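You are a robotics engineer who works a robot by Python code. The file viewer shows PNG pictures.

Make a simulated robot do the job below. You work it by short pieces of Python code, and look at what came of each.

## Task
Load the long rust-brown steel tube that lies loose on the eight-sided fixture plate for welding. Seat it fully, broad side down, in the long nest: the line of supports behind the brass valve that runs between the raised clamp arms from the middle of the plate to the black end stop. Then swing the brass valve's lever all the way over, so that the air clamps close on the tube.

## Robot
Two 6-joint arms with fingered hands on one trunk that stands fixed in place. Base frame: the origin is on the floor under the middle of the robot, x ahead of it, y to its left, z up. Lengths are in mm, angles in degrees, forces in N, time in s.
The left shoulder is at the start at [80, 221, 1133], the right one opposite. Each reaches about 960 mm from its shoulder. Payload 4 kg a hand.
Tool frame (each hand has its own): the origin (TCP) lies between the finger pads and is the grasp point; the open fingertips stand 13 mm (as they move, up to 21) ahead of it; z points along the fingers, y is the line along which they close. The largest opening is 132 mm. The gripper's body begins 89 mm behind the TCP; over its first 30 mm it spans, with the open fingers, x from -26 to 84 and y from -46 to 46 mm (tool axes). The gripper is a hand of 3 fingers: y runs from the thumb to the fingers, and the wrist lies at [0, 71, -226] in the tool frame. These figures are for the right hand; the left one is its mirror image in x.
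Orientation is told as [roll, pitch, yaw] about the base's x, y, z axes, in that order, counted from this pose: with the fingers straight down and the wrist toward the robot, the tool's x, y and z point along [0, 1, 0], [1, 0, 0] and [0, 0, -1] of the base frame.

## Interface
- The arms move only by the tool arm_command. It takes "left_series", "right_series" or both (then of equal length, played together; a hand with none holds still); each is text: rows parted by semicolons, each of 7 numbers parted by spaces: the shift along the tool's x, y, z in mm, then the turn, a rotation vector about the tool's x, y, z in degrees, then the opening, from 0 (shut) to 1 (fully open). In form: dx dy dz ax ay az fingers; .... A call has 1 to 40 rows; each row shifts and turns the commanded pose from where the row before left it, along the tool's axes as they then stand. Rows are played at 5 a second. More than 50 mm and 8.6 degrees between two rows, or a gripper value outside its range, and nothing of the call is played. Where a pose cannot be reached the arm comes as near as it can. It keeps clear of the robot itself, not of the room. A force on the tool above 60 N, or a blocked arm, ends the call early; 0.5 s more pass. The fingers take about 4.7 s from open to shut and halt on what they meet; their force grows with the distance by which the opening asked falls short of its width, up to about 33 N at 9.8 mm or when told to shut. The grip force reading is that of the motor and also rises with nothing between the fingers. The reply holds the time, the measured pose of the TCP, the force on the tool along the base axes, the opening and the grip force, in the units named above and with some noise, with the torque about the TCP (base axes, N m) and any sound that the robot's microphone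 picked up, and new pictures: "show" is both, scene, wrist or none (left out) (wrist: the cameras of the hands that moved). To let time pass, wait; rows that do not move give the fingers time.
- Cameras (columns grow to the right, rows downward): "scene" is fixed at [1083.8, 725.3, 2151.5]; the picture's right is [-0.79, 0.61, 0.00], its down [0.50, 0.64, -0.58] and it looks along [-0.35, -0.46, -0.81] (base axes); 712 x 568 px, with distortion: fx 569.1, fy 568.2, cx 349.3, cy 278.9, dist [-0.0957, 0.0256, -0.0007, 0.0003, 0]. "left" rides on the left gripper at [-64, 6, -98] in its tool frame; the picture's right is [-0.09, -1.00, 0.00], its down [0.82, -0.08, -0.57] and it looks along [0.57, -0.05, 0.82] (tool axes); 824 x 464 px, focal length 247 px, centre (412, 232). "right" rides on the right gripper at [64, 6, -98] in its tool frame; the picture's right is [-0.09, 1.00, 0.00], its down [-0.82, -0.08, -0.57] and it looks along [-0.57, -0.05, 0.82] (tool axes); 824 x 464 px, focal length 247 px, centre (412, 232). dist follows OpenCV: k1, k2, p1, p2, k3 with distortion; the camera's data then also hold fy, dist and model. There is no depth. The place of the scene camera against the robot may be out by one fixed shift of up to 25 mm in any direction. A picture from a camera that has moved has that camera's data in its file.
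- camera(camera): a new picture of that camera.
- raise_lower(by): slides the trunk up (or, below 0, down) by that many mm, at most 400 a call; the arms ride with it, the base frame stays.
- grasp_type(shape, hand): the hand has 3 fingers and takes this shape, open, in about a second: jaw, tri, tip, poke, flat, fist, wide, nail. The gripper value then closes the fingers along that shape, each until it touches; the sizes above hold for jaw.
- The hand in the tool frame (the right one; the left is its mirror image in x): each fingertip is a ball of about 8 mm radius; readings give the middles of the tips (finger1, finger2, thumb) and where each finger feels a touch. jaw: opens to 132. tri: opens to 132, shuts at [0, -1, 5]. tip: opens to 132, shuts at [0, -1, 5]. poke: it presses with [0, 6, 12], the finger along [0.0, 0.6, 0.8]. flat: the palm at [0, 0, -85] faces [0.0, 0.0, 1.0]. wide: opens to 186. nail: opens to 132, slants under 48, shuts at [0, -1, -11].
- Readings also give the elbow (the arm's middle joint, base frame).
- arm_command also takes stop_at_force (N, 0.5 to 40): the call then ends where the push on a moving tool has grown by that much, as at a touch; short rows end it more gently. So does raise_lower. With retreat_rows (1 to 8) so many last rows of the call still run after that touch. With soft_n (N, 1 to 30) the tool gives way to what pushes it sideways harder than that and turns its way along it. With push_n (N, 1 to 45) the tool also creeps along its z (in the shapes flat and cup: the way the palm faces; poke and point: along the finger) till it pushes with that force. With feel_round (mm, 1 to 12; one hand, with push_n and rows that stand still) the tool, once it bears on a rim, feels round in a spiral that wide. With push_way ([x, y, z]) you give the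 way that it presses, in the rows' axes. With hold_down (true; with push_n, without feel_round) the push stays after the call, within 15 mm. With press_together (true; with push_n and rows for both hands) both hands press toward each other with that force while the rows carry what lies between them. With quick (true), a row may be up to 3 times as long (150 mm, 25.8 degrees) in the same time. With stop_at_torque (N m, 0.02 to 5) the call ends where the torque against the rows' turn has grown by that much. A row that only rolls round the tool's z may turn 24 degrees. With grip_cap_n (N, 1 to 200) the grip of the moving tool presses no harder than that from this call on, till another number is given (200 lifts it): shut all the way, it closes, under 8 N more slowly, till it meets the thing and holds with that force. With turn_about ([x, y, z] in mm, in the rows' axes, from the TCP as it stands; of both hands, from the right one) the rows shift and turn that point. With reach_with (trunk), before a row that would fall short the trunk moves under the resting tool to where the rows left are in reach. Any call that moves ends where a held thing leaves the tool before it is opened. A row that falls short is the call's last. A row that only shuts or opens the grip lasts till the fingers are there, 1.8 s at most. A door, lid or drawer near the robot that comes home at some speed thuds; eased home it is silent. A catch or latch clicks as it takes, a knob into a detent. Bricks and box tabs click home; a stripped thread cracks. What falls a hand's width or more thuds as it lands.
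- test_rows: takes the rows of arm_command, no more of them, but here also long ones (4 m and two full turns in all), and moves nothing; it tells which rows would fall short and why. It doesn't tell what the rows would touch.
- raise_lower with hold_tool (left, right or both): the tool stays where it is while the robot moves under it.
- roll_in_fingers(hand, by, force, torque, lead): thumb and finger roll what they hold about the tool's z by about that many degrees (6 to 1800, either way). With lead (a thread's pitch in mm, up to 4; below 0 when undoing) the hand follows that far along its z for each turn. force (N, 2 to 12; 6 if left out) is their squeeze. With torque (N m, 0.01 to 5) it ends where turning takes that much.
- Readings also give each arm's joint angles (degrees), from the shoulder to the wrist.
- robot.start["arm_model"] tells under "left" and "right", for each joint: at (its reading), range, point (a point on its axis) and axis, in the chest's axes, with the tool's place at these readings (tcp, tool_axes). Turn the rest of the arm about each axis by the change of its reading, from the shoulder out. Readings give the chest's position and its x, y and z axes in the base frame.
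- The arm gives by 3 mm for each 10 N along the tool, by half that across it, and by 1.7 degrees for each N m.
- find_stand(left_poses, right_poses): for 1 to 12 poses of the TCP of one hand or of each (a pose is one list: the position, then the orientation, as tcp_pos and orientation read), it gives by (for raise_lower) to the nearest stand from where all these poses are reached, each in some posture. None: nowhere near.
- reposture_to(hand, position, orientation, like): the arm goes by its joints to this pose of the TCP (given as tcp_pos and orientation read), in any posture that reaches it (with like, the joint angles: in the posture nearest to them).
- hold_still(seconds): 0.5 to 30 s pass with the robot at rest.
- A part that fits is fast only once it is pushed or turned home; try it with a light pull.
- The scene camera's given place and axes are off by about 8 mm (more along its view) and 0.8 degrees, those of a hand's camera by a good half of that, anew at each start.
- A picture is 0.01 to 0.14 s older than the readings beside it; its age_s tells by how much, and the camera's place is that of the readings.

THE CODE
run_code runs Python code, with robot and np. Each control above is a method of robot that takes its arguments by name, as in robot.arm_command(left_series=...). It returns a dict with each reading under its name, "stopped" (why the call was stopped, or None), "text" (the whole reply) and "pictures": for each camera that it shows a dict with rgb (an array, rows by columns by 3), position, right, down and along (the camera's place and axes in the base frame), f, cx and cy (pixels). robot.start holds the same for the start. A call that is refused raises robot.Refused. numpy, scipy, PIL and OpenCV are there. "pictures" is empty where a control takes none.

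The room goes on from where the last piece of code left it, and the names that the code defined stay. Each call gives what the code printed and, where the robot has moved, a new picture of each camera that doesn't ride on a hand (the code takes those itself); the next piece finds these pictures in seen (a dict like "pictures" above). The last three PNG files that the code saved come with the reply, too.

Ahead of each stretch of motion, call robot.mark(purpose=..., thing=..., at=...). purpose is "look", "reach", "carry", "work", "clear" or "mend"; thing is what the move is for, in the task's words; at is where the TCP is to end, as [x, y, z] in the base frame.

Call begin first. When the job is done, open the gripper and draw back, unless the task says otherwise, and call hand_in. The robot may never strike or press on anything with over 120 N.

Request:
begin()

```text
The code runs in /workdir/runs/start0.
time_s: 0.0
left_tcp_pos: [532.5, 686.7, 743.0]
left_orientation: [21.5, -19.5, -3.9]
left_ft_force: [0.4, 0.1, -0.4]
left_moment: [0.0, 0.01, -0.04]
left_finger_gap: 131.9
left_grasp_force: 0.1
left_shape: jaw
left_fingertips: [[-12.4, 74.2, 4.9], [11.7, 74.0, 5.1], [-0.5, -74.9, 3.4]]
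left_joint angles: [41.0, 37.2, 0.0, 77.6, -30.4, -115.3, -47.0]
left_elbow: [273.5, 389.7, 859.4]
right_tcp_pos: [223.3, -255.2, 1259.6]
right_orientation: [-0.1, 0.2, 0.0]
right_ft_force: [0.3, 0.7, -0.2]
right_moment: [0.01, 0.0, 0.01]
right_finger_gap: 131.8
right_grasp_force: 0.1
right_shape: jaw
right_fingertips: [[12.4, 74.4, 4.6], [-11.6, 74.1, 5.1], [0.4, -75.4, 3.8]]
right_joint angles: [9.5, 91.7, 0.0, 122.4, 6.4, 106.3, -5.5]
right_elbow: [448.9, -282.4, 1179.8]
trunk travel left (down, up): [-386.0, 454.0]
chest position: [3.2, 0.4, 1134.1]
chest axes: [[1.0, -0.0002, -0.0028], [0.0002, 1.0, -0.0009], [0.0028, 0.0009, 1.0]]
at 0 s; pictures: scene
```

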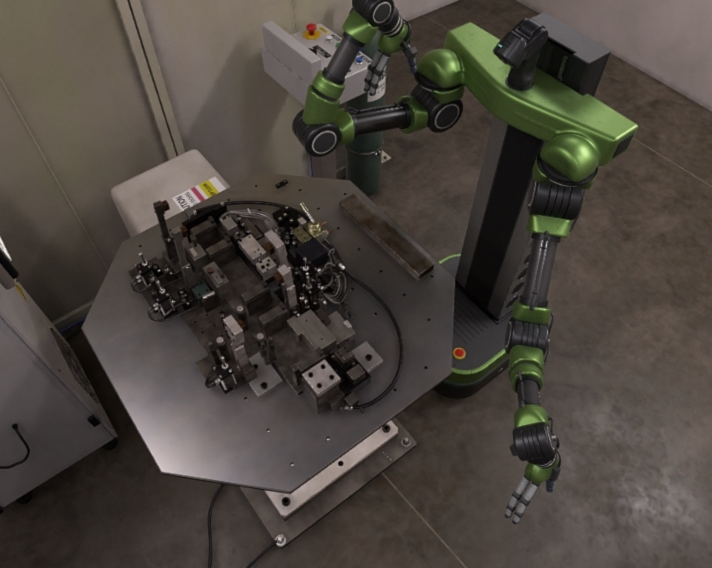

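```python
from PIL import Image
import cv2, json
print(robot.start.keys())
print(robot.start['arm_model'])
P={}
for c in ['scene','left','right']:
    r=robot.camera(camera=c)
    p=r['pictures'][c]; P[c]=p
    print(c,{k:v for k,v in p.items() if k!='rgb'})
im=Image.fromarray(P['scene']['rgb'])
im.crop((100,160,460,440)).resize((1440,1120),Image.BICUBIC).save('s.png')
Image.fromarray(P['left']['rgb']).save('l.png')
Image.fromarray(P['right']['rgb']).resize((1648,928),Image.BICUBIC).save('r.png')
```

```text
dict_keys(['stopped', 'text', 'time_s', 'left_tcp_pos', 'left_orientation', 'left_ft_force', 'left_moment', 'left_finger_gap', 'left_grasp_force', 'left_shape', 'left_fingertips', 'left_joint angles', 'left_elbow', 'right_tcp_pos', 'right_orientation', 'right_ft_force', 'right_moment', 'right_finger_gap', 'right_grasp_force', 'right_shape', 'right_fingertips', 'right_joint angles', 'right_elbow', 'trunk travel left (down, up)', 'chest position', 'chest axes', 'pictures', 'arm_model'])
{'left': {'at': [40.99, 37.23, 0.0, 77.57, -30.36, -115.3, -46.97], 'range': [[-107.0, 107.0], [-66.0, 124.0], [0.0, 0.0], [2.0, 147.0], [-164.0, 164.0], [-115.0, 115.0], [-172.0, 172.0]], 'point': [[76.5, 219.8, 104.2], [76.8, 219.8, 0.5], [128.4, 264.6, -88.8], [271.6, 388.7, -274.4], [358.6, 464.3, -262.6], [517.7, 602.7, -164.5], [493.6, 624.1, -226.7]], 'axis': [[-0.0028, -0.0009, 1.0], [0.6559, -0.7548, 0.0012], [0.0, 0.0, 0.0], [0.6559, -0.7548, 0.0012], [-0.684, -0.5951, -0.4218], [0.7273, -0.5119, -0.4572], [0.3431, -0.3057, 0.8882]], 'slides': [False, False, False, False, False, False, False], 'tcp': [527.9, 685.2, -385.9], 'tool_axes': [[-0.0618, 0.9362, 0.3461], [0.9385, -0.0635, 0.3393], [0.3396, 0.3458, -0.8747]]}, 'right': {'at': [9.54, 91.69, 0.0, 122.41, 6.36, 106.29,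 -5.55], 'range': [[-107.0, 107.0], [-66.0, 124.0], [0.0, 0.0], [2.0, 147.0], [-164.0, 164.0], [-115.0, 115.0], [-172.0, 172.0]], 'point': [[76.5, -221.9, 103.8], [76.8, -221.8, 0.2], [187.7, -240.5, 3.8], [445.2, -283.8, 50.2], [415.3, -278.9, 162.0], [286.2, -257.5, 354.2], [241.4, -257.4, 300.4]], 'axis': [[0.0028, 0.0009, -1.0], [-0.1658, -0.9862, -0.0013], [0.0, 0.0, 0.0], [-0.1658, -0.9862, -0.0013], [-0.5553, 0.0923, 0.8265], [-0.0746, -0.9953, 0.061], [-0.6392, 0.0007, -0.769]], 'slides': [False, False, False, False, False, False, False], 'tcp': [216.5, -257.3, 128.3], 'tool_axes': [[0.0002, 1.0, 0.0008], [1.0, -0.0002, 0.0046], [0.0046, 0.0008, -1.0]]}}
scene {'position': array([1083.8,  725.3, 2151.5]), 'right': array([-0.792 ,  0.6105,  0.    ]), 'down': array([ 0.4968,  0.6445, -0.5812]), 'along': array([-0.3549, -0.4603, -0.8137]), 'f': 569.1, 'cx': 349.3, 'cy': 278.9, 'fy': 568.2, 'dist': array([-0.0957,  0.0256, -0.0007,  0.0003,  0.    ]), 'model': 'radial', 'age_s': 0.03}
left {'position': array([509.4, 592.9, 808.5]), 'right': array([-0.9307, -0.0238, -0.3651]), 'down': array([-0.3126,  0.5703,  0.7596]), 'along': array([ 0.1901,  0.8211, -0.5382]), 'f': 247.1, 'cx': 412.0, 'cy': 232.0, 'age_s': 0.029}
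right {'position': array([ 229.6, -190.9, 1359.8]), 'right': array([ 9.956e-01, -9.420e-02, -4.000e-04]), 'down': array([-0.0768, -0.8135,  0.5766]), 'along': array([-0.0546, -0.574 , -0.8171]), 'f': 247.1, 'cx': 412.0, 'cy': 232.0, 'age_s': 0.022}
at 0 s; pictures: s.png, l.png, r.png
```

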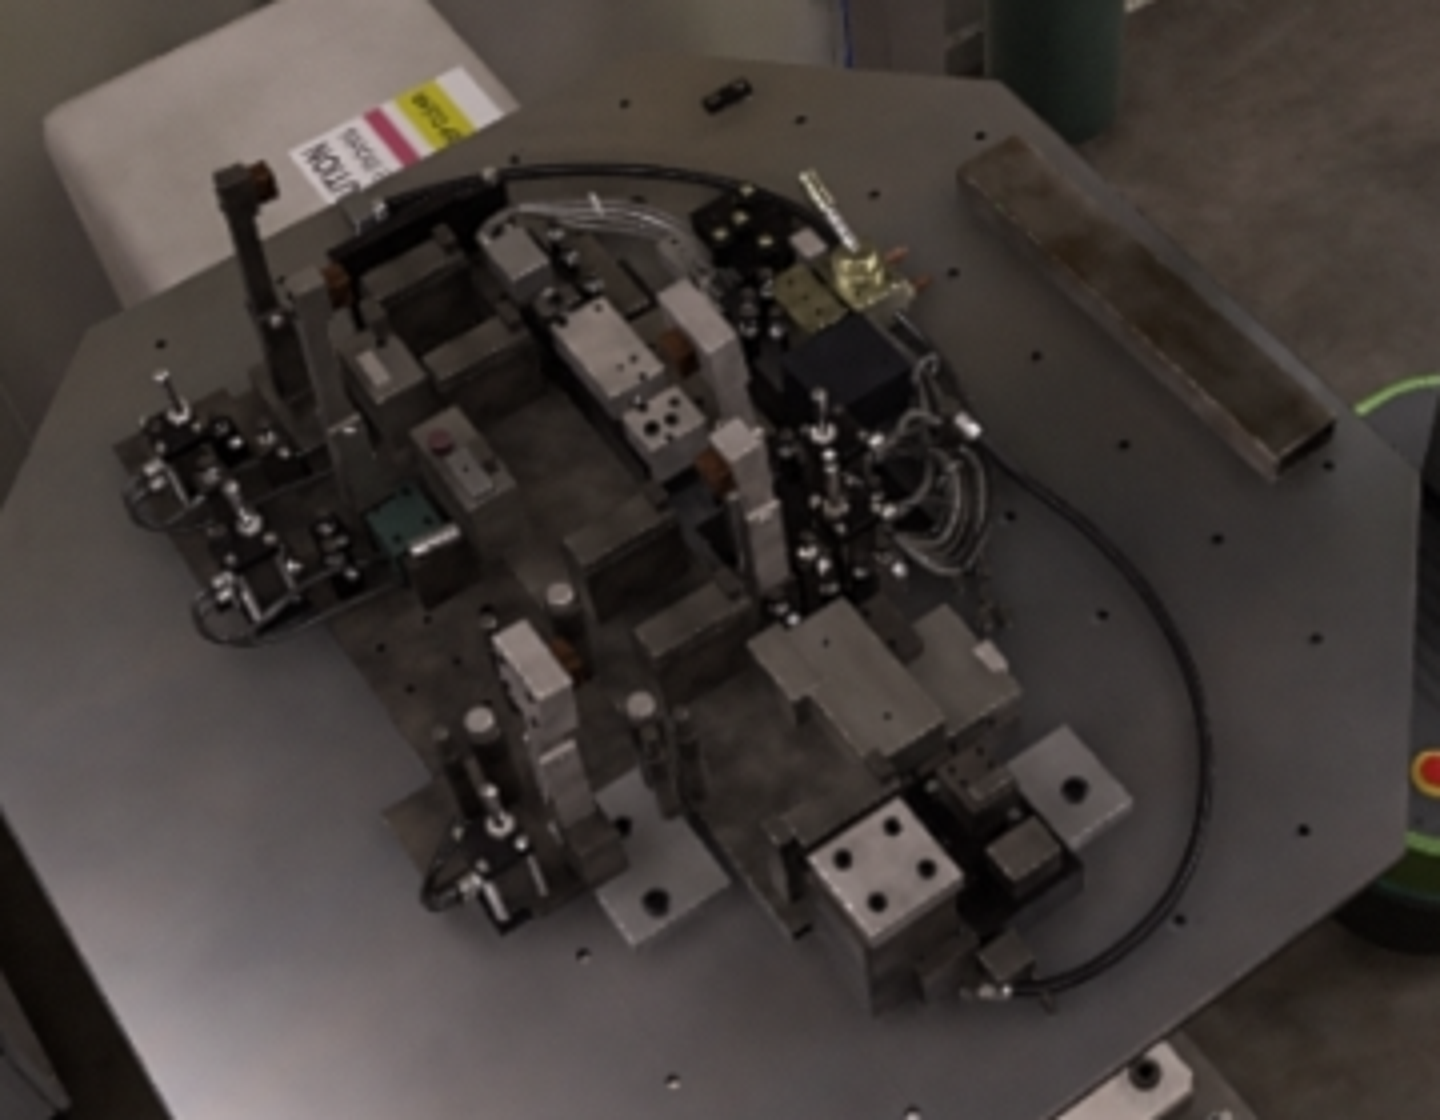

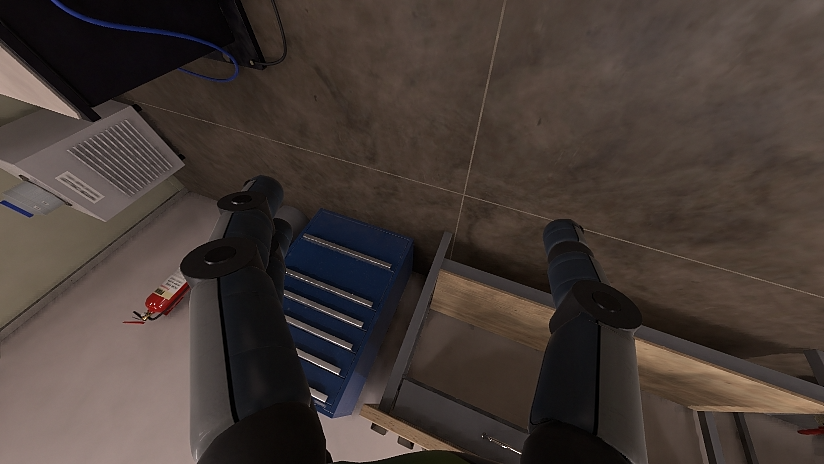

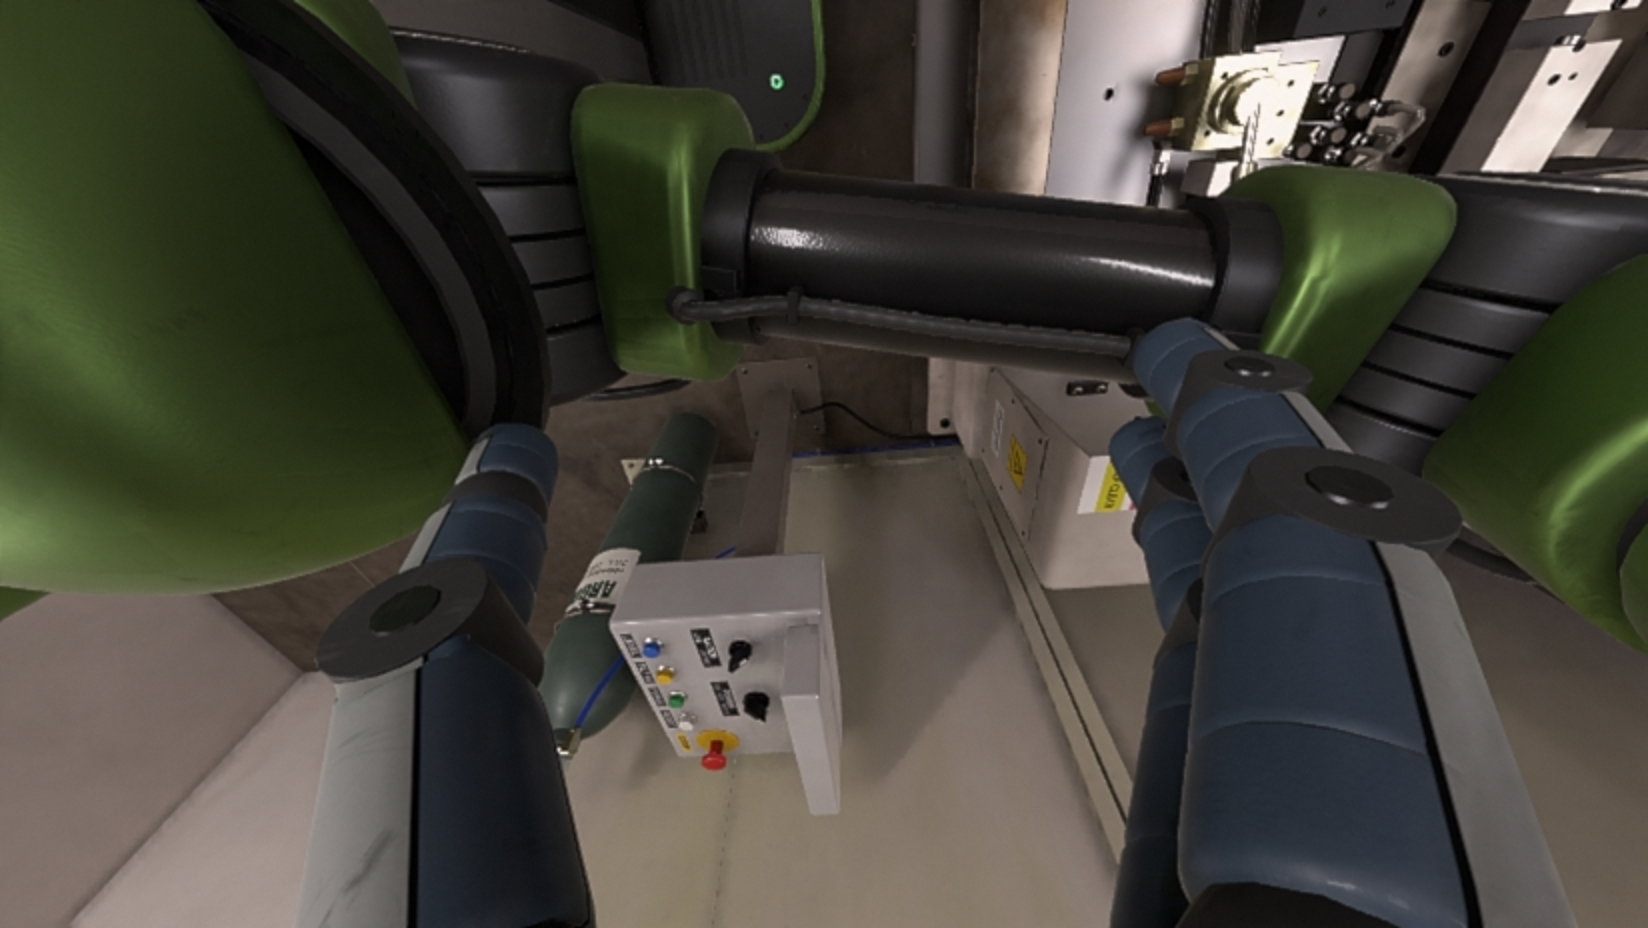

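```python
from scipy.spatial.transform import Rotation as Rot
def avg(c,n=8):
    acc=None
    for i in range(n):
        p=robot.camera(camera=c)['pictures'][c]
        acc=p['rgb'].astype(float) if acc is None else acc+p['rgb']
    q=dict(p); q['rgb']=np.clip(acc/n,0,255).round().astype(np.uint8); q['f32']=acc/n
    return q
def KD(p):
    K=np.array([[p['f'],0,p['cx']],[0,p.get('fy',p['f']),p['cy']],[0,0,1.]])
    return K,np.array(p.get('dist',np.zeros(5)),float)
def RM(p): return np.array([p['right'],p['down'],p['along']],float)
def ray(p,u,v):
    K,D=KD(p)
    x,y=cv2.undistortPoints(np.array([[[u,v]]],float),K,D)[0,0]
    d=RM(p).T@np.array([x,y,1.]); return np.array(p['position'],float),d/np.linalg.norm(d)
def atz(p,u,v,z):
    o,d=ray(p,u,v); return o+d*(z-o[2])/d[2]
def proj(p,X):
    X=np.atleast_2d(np.array(X,float)); K,D=KD(p)
    Xc=(X-np.array(p['position']))@RM(p).T
    x=Xc[:,0]/Xc[:,2]; y=Xc[:,1]/Xc[:,2]; r2=x*x+y*y
    rad=1+D[0]*r2+D[1]*r2*r2+D[4]*r2**3
    xd=x*rad+2*D[2]*x*y+D[3]*(r2+2*x*x); yd=y*rad+D[2]*(r2+2*y*y)+2*D[3]*x*y
    return np.c_[K[0,0]*xd+K[0,2],K[1,1]*yd+K[1,2]]
def tri(*obs):
    A=np.zeros((3,3)); b=np.zeros(3); rs=[]
    for p,u,v in obs:
        o,d=ray(p,u,v); M=np.eye(3)-np.outer(d,d); A+=M; b+=M@o; rs.append((o,M))
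    X=np.linalg.solve(A,b)
    return X.round(1),[round(float(np.linalg.norm(M@(X-o))),1) for o,M in rs]
from PIL import ImageDraw
def crop(p,box,s,name,gam=0.7,grid=10,pts=None):
    a=p.get('f32',p['rgb']).astype(np.float32)
    x0,y0,x1,y1=box
    a=a[y0:y1,x0:x1]
    a=cv2.resize(a,None,fx=s,fy=s,interpolation=cv2.INTER_CUBIC)
    a=(np.clip(a/255,0,1)**gam*255).astype(np.uint8)
    im=Image.fromarray(a); d=ImageDraw.Draw(im)
    if grid:
        for x in range((x0//grid+1)*grid,x1,grid):
            X=(x-x0+.5)*s; d.line([X,0,X,8],fill=(255,255,0)); d.text((X-8,9),str(x),fill=(255,255,0))
        for y in range((y0//grid+1)*grid,y1,grid):
            Y=(y-y0+.5)*s; d.line([0,Y,8,Y],fill=(255,255,0)); d.text((10,Y-5),str(y),fill=(255,255,0))
    if pts is not None:
        for u,v in proj(p,pts):
            X=(u-x0+.5)*s;Y=(v-y0+.5)*s; d.ellipse([X-3,Y-3,X+3,Y+3],outline=(0,255,0))
    im.save(name)
S0=avg('scene',16); R0=avg('right',4)
crop(S0,(150,185,310,345),8,'s.png')
crop(S0,(280,170,460,300),8,'s2.png')
crop(R0,(450,0,824,220),4,'r.png',gam=1,grid=20)
```

```text
at 0 s; pictures: s.png, s2.png, r.png
```

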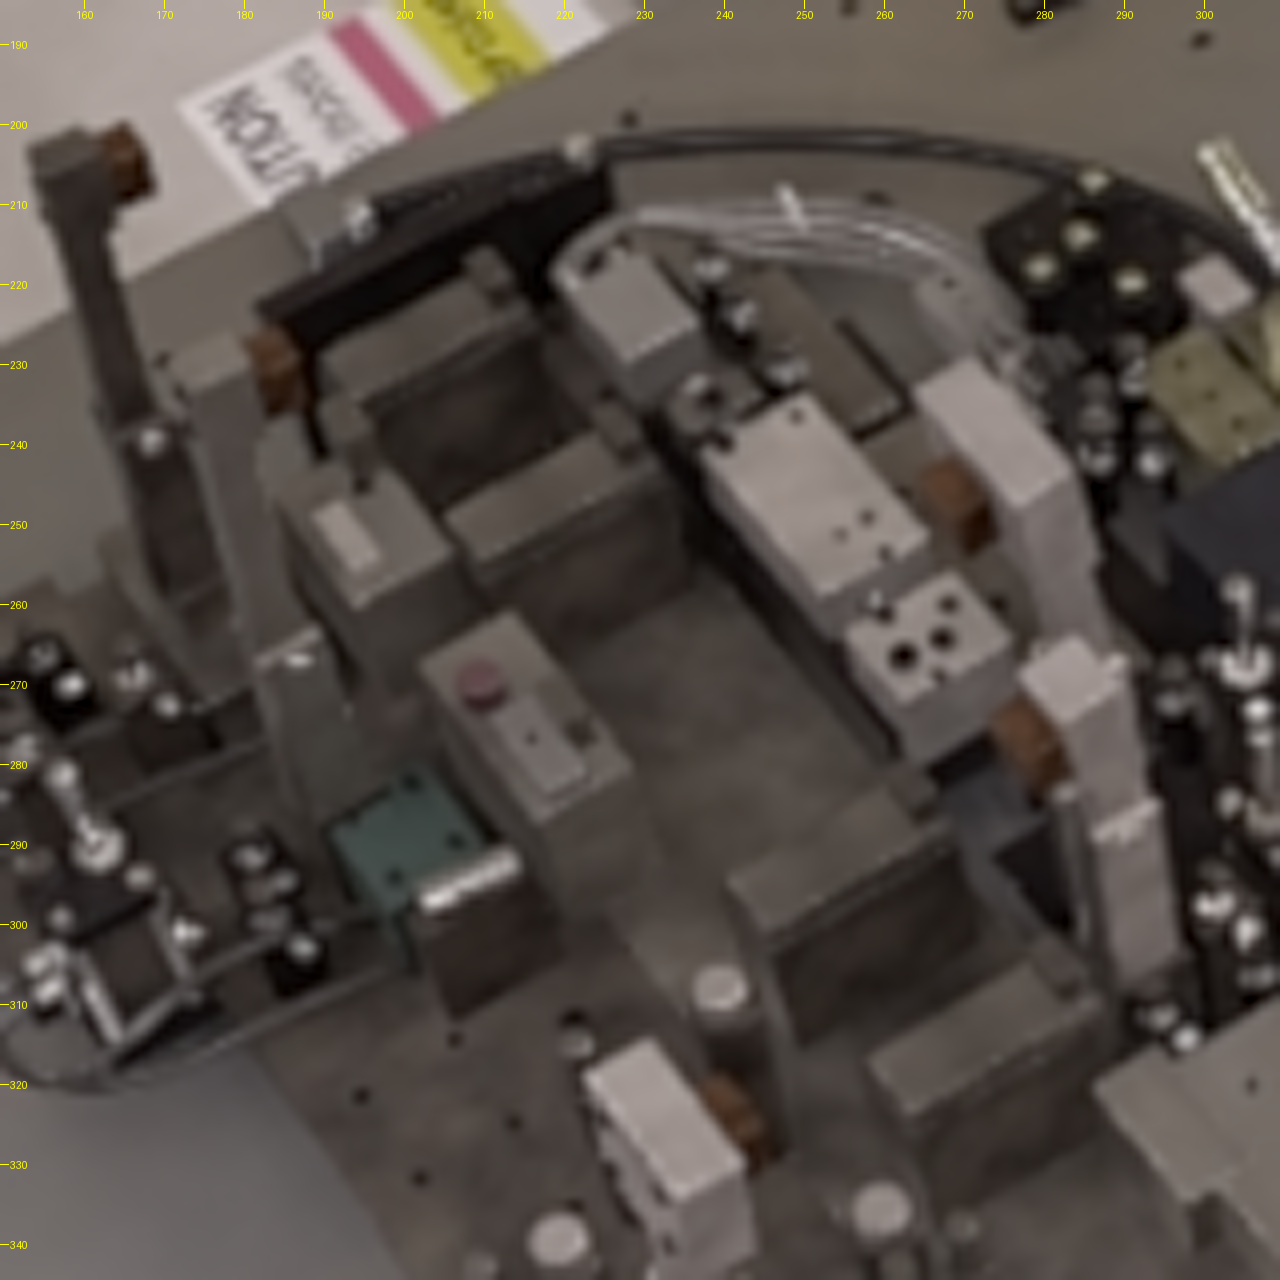

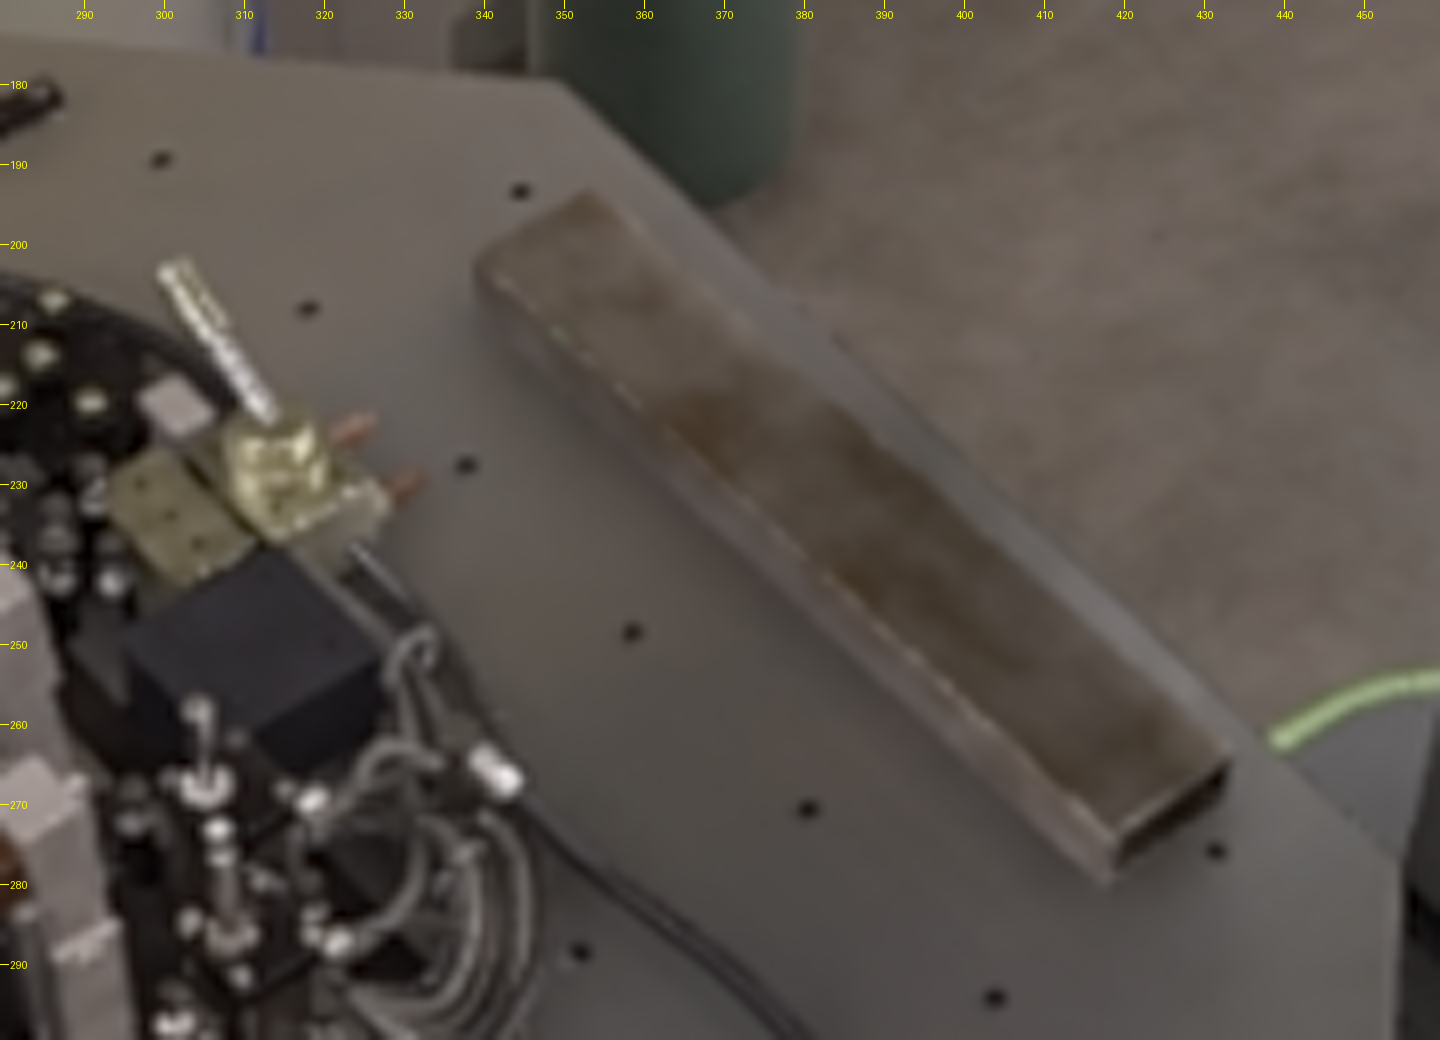

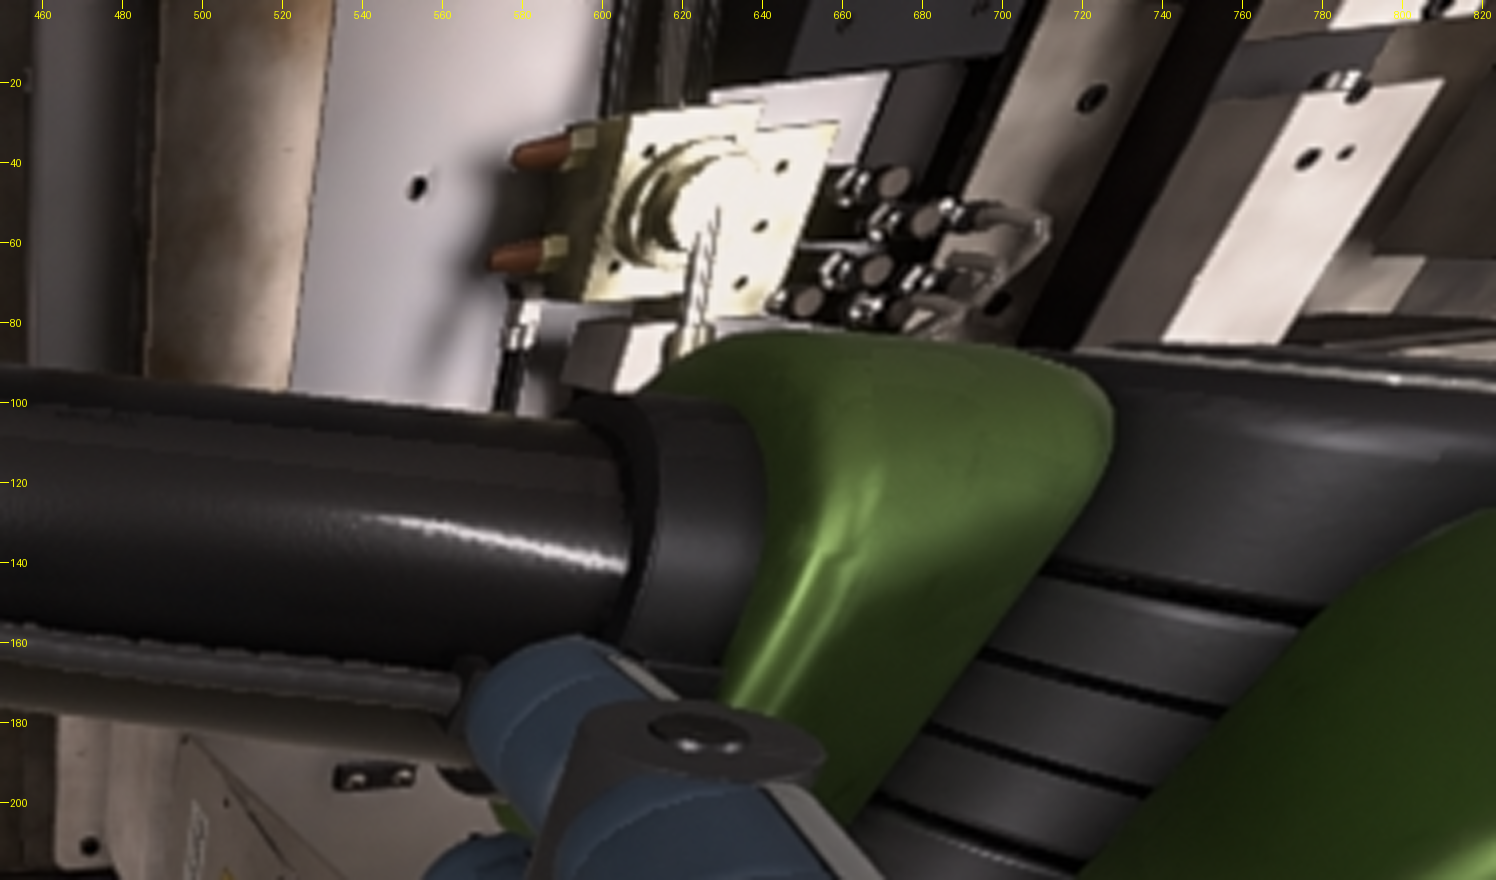

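```python
print(tri((R0,554,46.3),(S0,337.8,227.6)),tri((R0,554,46.3),(S0,318,208)))
print(tri((R0,578,39),(S0,332,229.5)),tri((R0,572,65),(S0,326,222)))
print(tri((R0,543,193.5),(S0,282,183.5)))
print('holes on brass',tri((R0,645,41),(S0,304.4,237.4)),tri((R0,639.7,55.7),(S0,300.8,233.7)),tri((R0,634.6,70),(S0,297.1,230)))
for z in [750,780,810]:
    print(z,[atz(S0,*uv,z).round(0)[:2] for uv in [(338.7,202),(353.5,193),(433.3,264.2),(418.7,274)]])
```

```text
(array([ 444.2, -184.7,  869.3]), [16.2, 16.2]) (array([ 450.4, -213.2,  913.7]), [21.6, 21.6])
(array([ 470.1, -178.4,  885.8]), [16.7, 16.7]) (array([ 468. , -210.4,  889.9]), [16.7, 16.7])
(array([ 473.8, -432.3,  884.7]), [17.4, 17.4])
holes on brass (array([ 557.5, -190.2,  904.7]), [16.1, 16.1]) (array([ 557.4, -207.6,  904.9]), [15.8, 15.8]) (array([ 557.5, -225.5,  905.1]), [15.6, 15.6])
750 [array([ 307., -341.]), array([ 242., -344.]), array([233.,  47.]), array([294.,  47.])]
780 [array([ 323., -318.]), array([ 260., -321.]), array([251.,  61.]), array([311.,  62.])]
810 [array([ 340., -295.]), array([ 278., -298.]), array([269.,  76.]), array([328.,  76.])]
at 0 s; pictures: none, as the robot has not moved
```

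```python
B0=np.array([[0,1,0],[1,0,0],[0,0,-1.]]).T
def Rof(o): return Rot.from_euler('xyz',o,degrees=True).as_matrix()@B0
def oriOf(R): return Rot.from_matrix(R@B0.T).as_euler('xyz',degrees=True)
st=robot.start
print(Rof(st['left_orientation']).T)
def tips(st,h): return np.array(st[h+'_tcp_pos'])+np.array(st[h+'_fingertips'])@Rof(st[h+'_orientation']).T
TL=tips(st,'left');TR=tips(st,'right')
print(proj(S0,TL),proj(S0,TR))
crop(S0,(480,420,590,540),9,'s.png',pts=TL)
crop(S0,(340,0,450,120),9,'s2.png',pts=TR)
```

```text
[[-0.0587747   0.93658401  0.34547926]
 [ 0.9404586  -0.06411404  0.33380686]
 [ 0.33478824  0.34452834 -0.8770502 ]]
[[494.92362999 503.70724101]
 [502.91299815 510.04647556]
 [536.11373851 478.75966821]] [[361.54893552  88.10204718]
 [355.91194673  83.79756304]
 [402.3815979   65.22542666]]
at 0 s; pictures: s.png, s2.png
```

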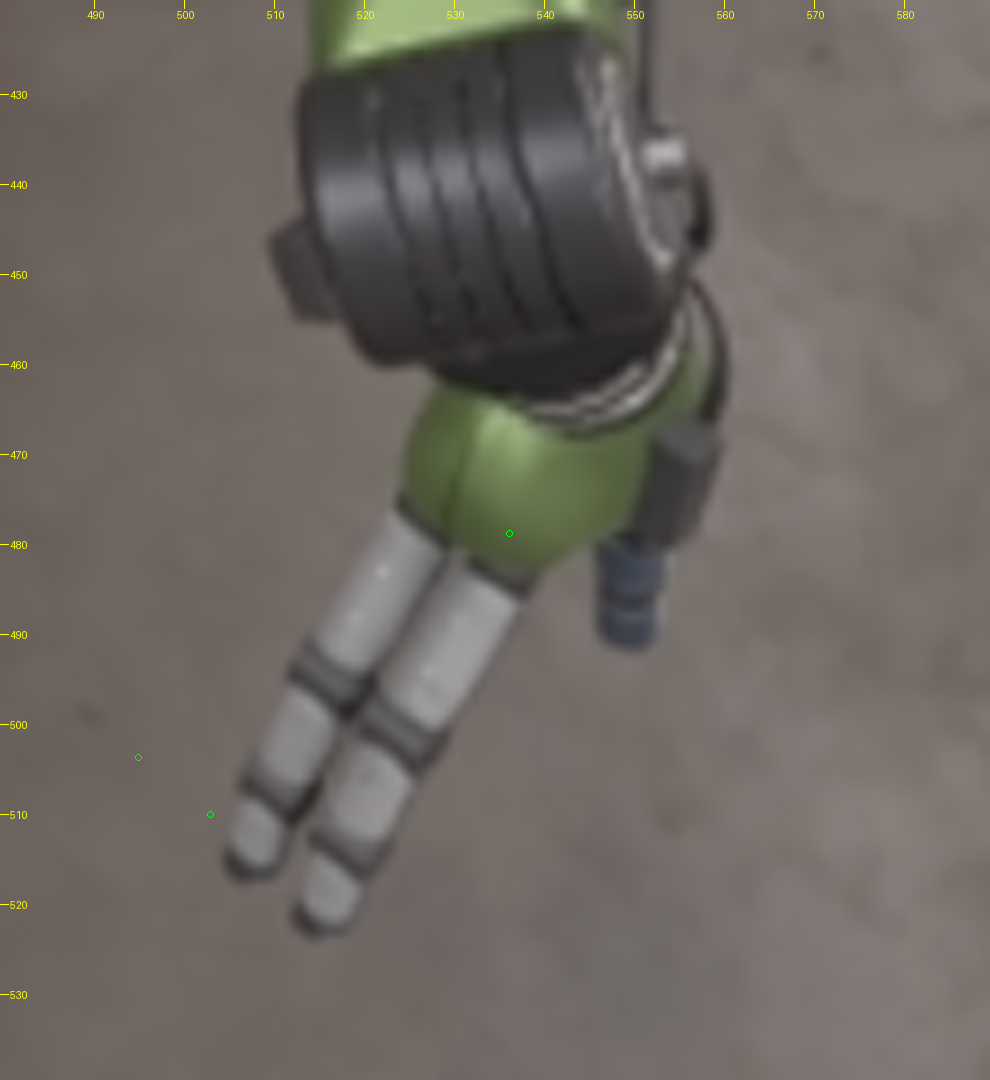

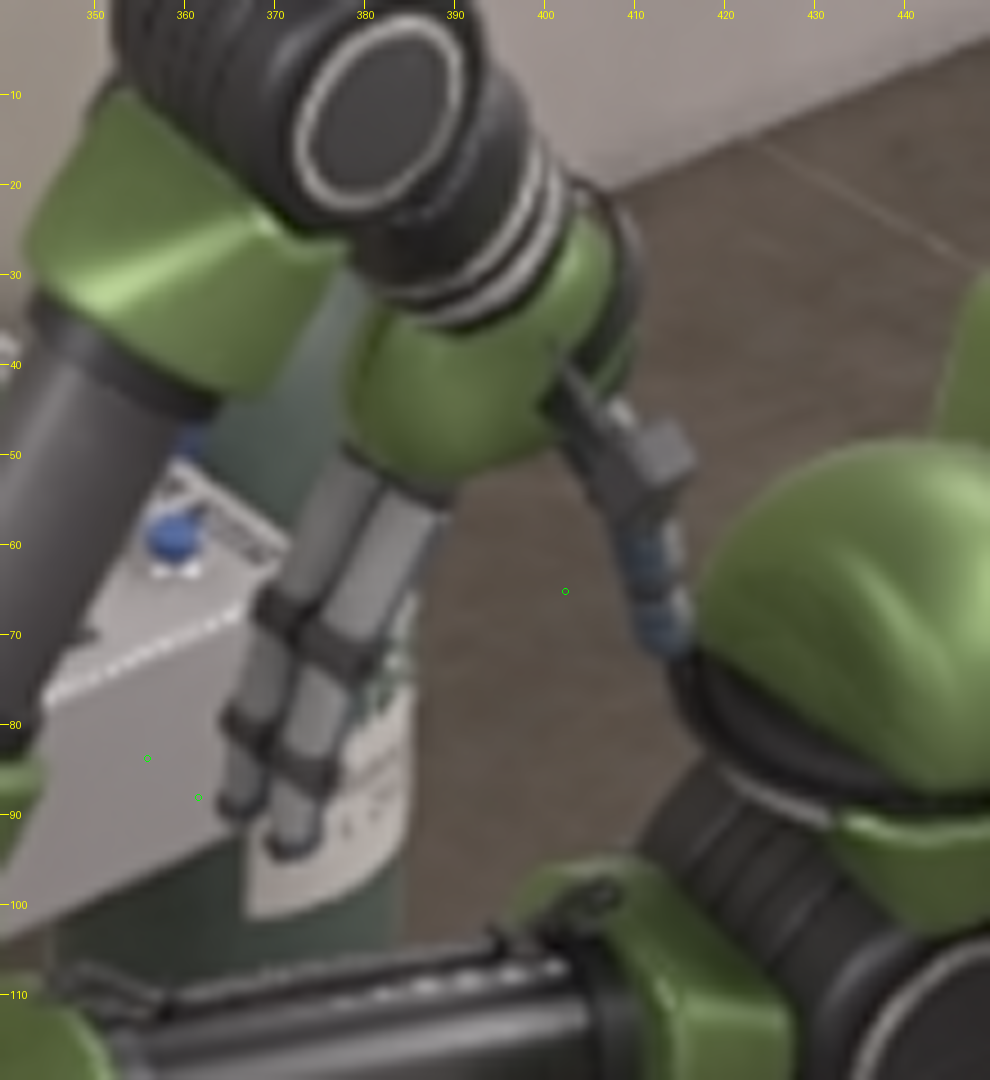

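```python
from scipy.optimize import least_squares
known=[(TL[0],(507.5,514.3)),(TL[1],(515.3,520.6)),(TL[2],(549.2,488.6)),(TR[0],(371.9,92.3)),(TR[1],(366.3,88)),(TR[2],(413,69.7))]
pairs=[((554,46.3),(337.8,227.6)),((578,39),(332,229.5)),((572,65),(326,222)),((543,193.5),(282,183.5)),((645,41),(304.4,237.4)),((639.7,55.7),(300.8,233.7)),((634.6,70),(297.1,230))]
def adj(p,x):
    q=dict(p); Rr=Rot.from_rotvec(np.radians(x[3:6])).as_matrix()
    q['position']=np.array(p['position'])+x[:3]
    for k in ['right','down','along']: q[k]=Rr@np.array(p[k])
    return q
def miss(a,b):
    o1,d1=ray(*a);o2,d2=ray(*b);n=np.cross(d1,d2);return (o2-o1)@n/np.linalg.norm(n)
def res(x):
    q=adj(S0,x); r=[]
    for X,uv in known: r+=list((proj(q,X)[0]-uv)/0.6)
    for a,b in pairs: r.append(miss((R0,*a),(q,*b))/8)
    return np.r_[r,x[:3]/17,x[3:]/0.6]
sol=least_squares(res,np.zeros(6),diff_step=None); print(sol.x,sol.fun.round(1))
xs=sol.x; S=adj(S0,xs)
for a,b in pairs: print(tri((R0,*a),(S,*b)))
for z in [880,890,900]:
    print(z,[atz(S,*uv,z).round(0)[:2] for uv in [(338.7,202),(353.5,193),(433.3,264.2),(418.7,274)]])
    print('  r',[atz(R0,*uv,z).round(0)[:2] for uv in [(533,2),(522,95),(489,2),(486,92)]])
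```

```text
[ -1.10084353 -16.63098806 -10.91013162  -0.64818768  -0.11298285
   0.443976  ] [-0.2 -0.3  0.5  0.1 -0.3  0.   0.1  0.4 -0.1  0.3  0.1 -0.5  0.   0.2
  0.2  0.5  0.2  0.1  0.  -0.1 -1.  -0.6 -1.1 -0.2  0.7]
(array([ 451.2, -197.3,  878.1]), [0.0, 0.0])
(array([ 476.9, -191.1,  893.8]), [0.7, 0.7])
(array([ 475.2, -223. ,  897. ]), [0.7, 0.7])
(array([ 483.2, -449.9,  883.5]), [1.9, 1.9])
(array([ 564.4, -202.5,  911. ]), [0.6, 0.6])
(array([ 564.6, -220. ,  910.8]), [0.4, 0.4])
(array([ 564.9, -237.9,  910.6]), [0.2, 0.2])
880 [array([ 388., -277.]), array([ 330., -280.]), array([321.,  75.]), array([376.,  76.])]
  r [array([ 408., -142.]), array([ 412., -260.]), array([ 346., -136.]), array([ 350., -250.])]
890 [array([ 394., -270.]), array([ 336., -272.]), array([327.,  80.]), array([382.,  81.])]
  r [array([ 405., -143.]), array([ 408., -259.]), array([ 343., -138.]), array([ 347., -249.])]
900 [array([ 400., -262.]), array([ 342., -264.]), array([333.,  85.]), array([387.,  86.])]
  r [array([ 401., -144.]), array([ 404., -258.]), array([ 341., -139.]), array([ 345., -248.])]
at 0 s; pictures: none, as the robot has not moved
```

```python
def ortho(p,z,xr,yr,s,name,gam=0.7,step=50):
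    # picture: up=+x, left=+y
    ys=np.arange(yr[1],yr[0],-1/s); xs_=np.arange(xr[1],xr[0],-1/s)
    Y,X=np.meshgrid(ys,xs_)
    uv=proj(p,np.c_[X.ravel(),Y.ravel(),np.full(X.size,z)]).astype(np.float32)
    a=cv2.remap(p.get('f32',p['rgb']).astype(np.float32),uv[:,0].reshape(X.shape),uv[:,1].reshape(X.shape),cv2.INTER_CUBIC)
    a=(np.clip(a/255,0,1)**gam*255).astype(np.uint8)
    im=Image.fromarray(a); d=ImageDraw.Draw(im)
    gx=[x for x in range(-2000,2000,step) if xr[0]<x<xr[1]]; gy=[y for y in range(-2000,2000,step) if yr[0]<y<yr[1]]
    for x in gx:
        d.text((2,(xr[1]-x)*s-5),str(x),fill=(255,255,0))
        for y in gy:
            U=(yr[1]-y)*s;V=(xr[1]-x)*s; d.line([U-3,V,U+3,V],fill=(0,255,255)); d.line([U,V-3,U,V+3],fill=(0,255,255))
    for y in gy: d.text(((yr[1]-y)*s-10,2),str(y),fill=(255,255,0))
    if name: im.save(name)
    return im
ortho(S,950,(300,1000),(-420,350),1.8,'s.png')
crop(S,(190,260,390,420),7,'s2.png')
print(tri((R0,776.5,39),(S,262.3,266.4)),tri((R0,776.5,39),(S,258,249)),tri((R0,786,37.7),(S,254.4,251.2)))
```

```text
(array([ 721.3, -201.6,  921.5]), [19.4, 19.4]) (array([ 703.9, -215.5,  951.4]), [0.5, 0.5]) (array([ 715.5, -215.2,  951.1]), [0.5, 0.5])
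at 0 s; pictures: s.png, s2.png
```

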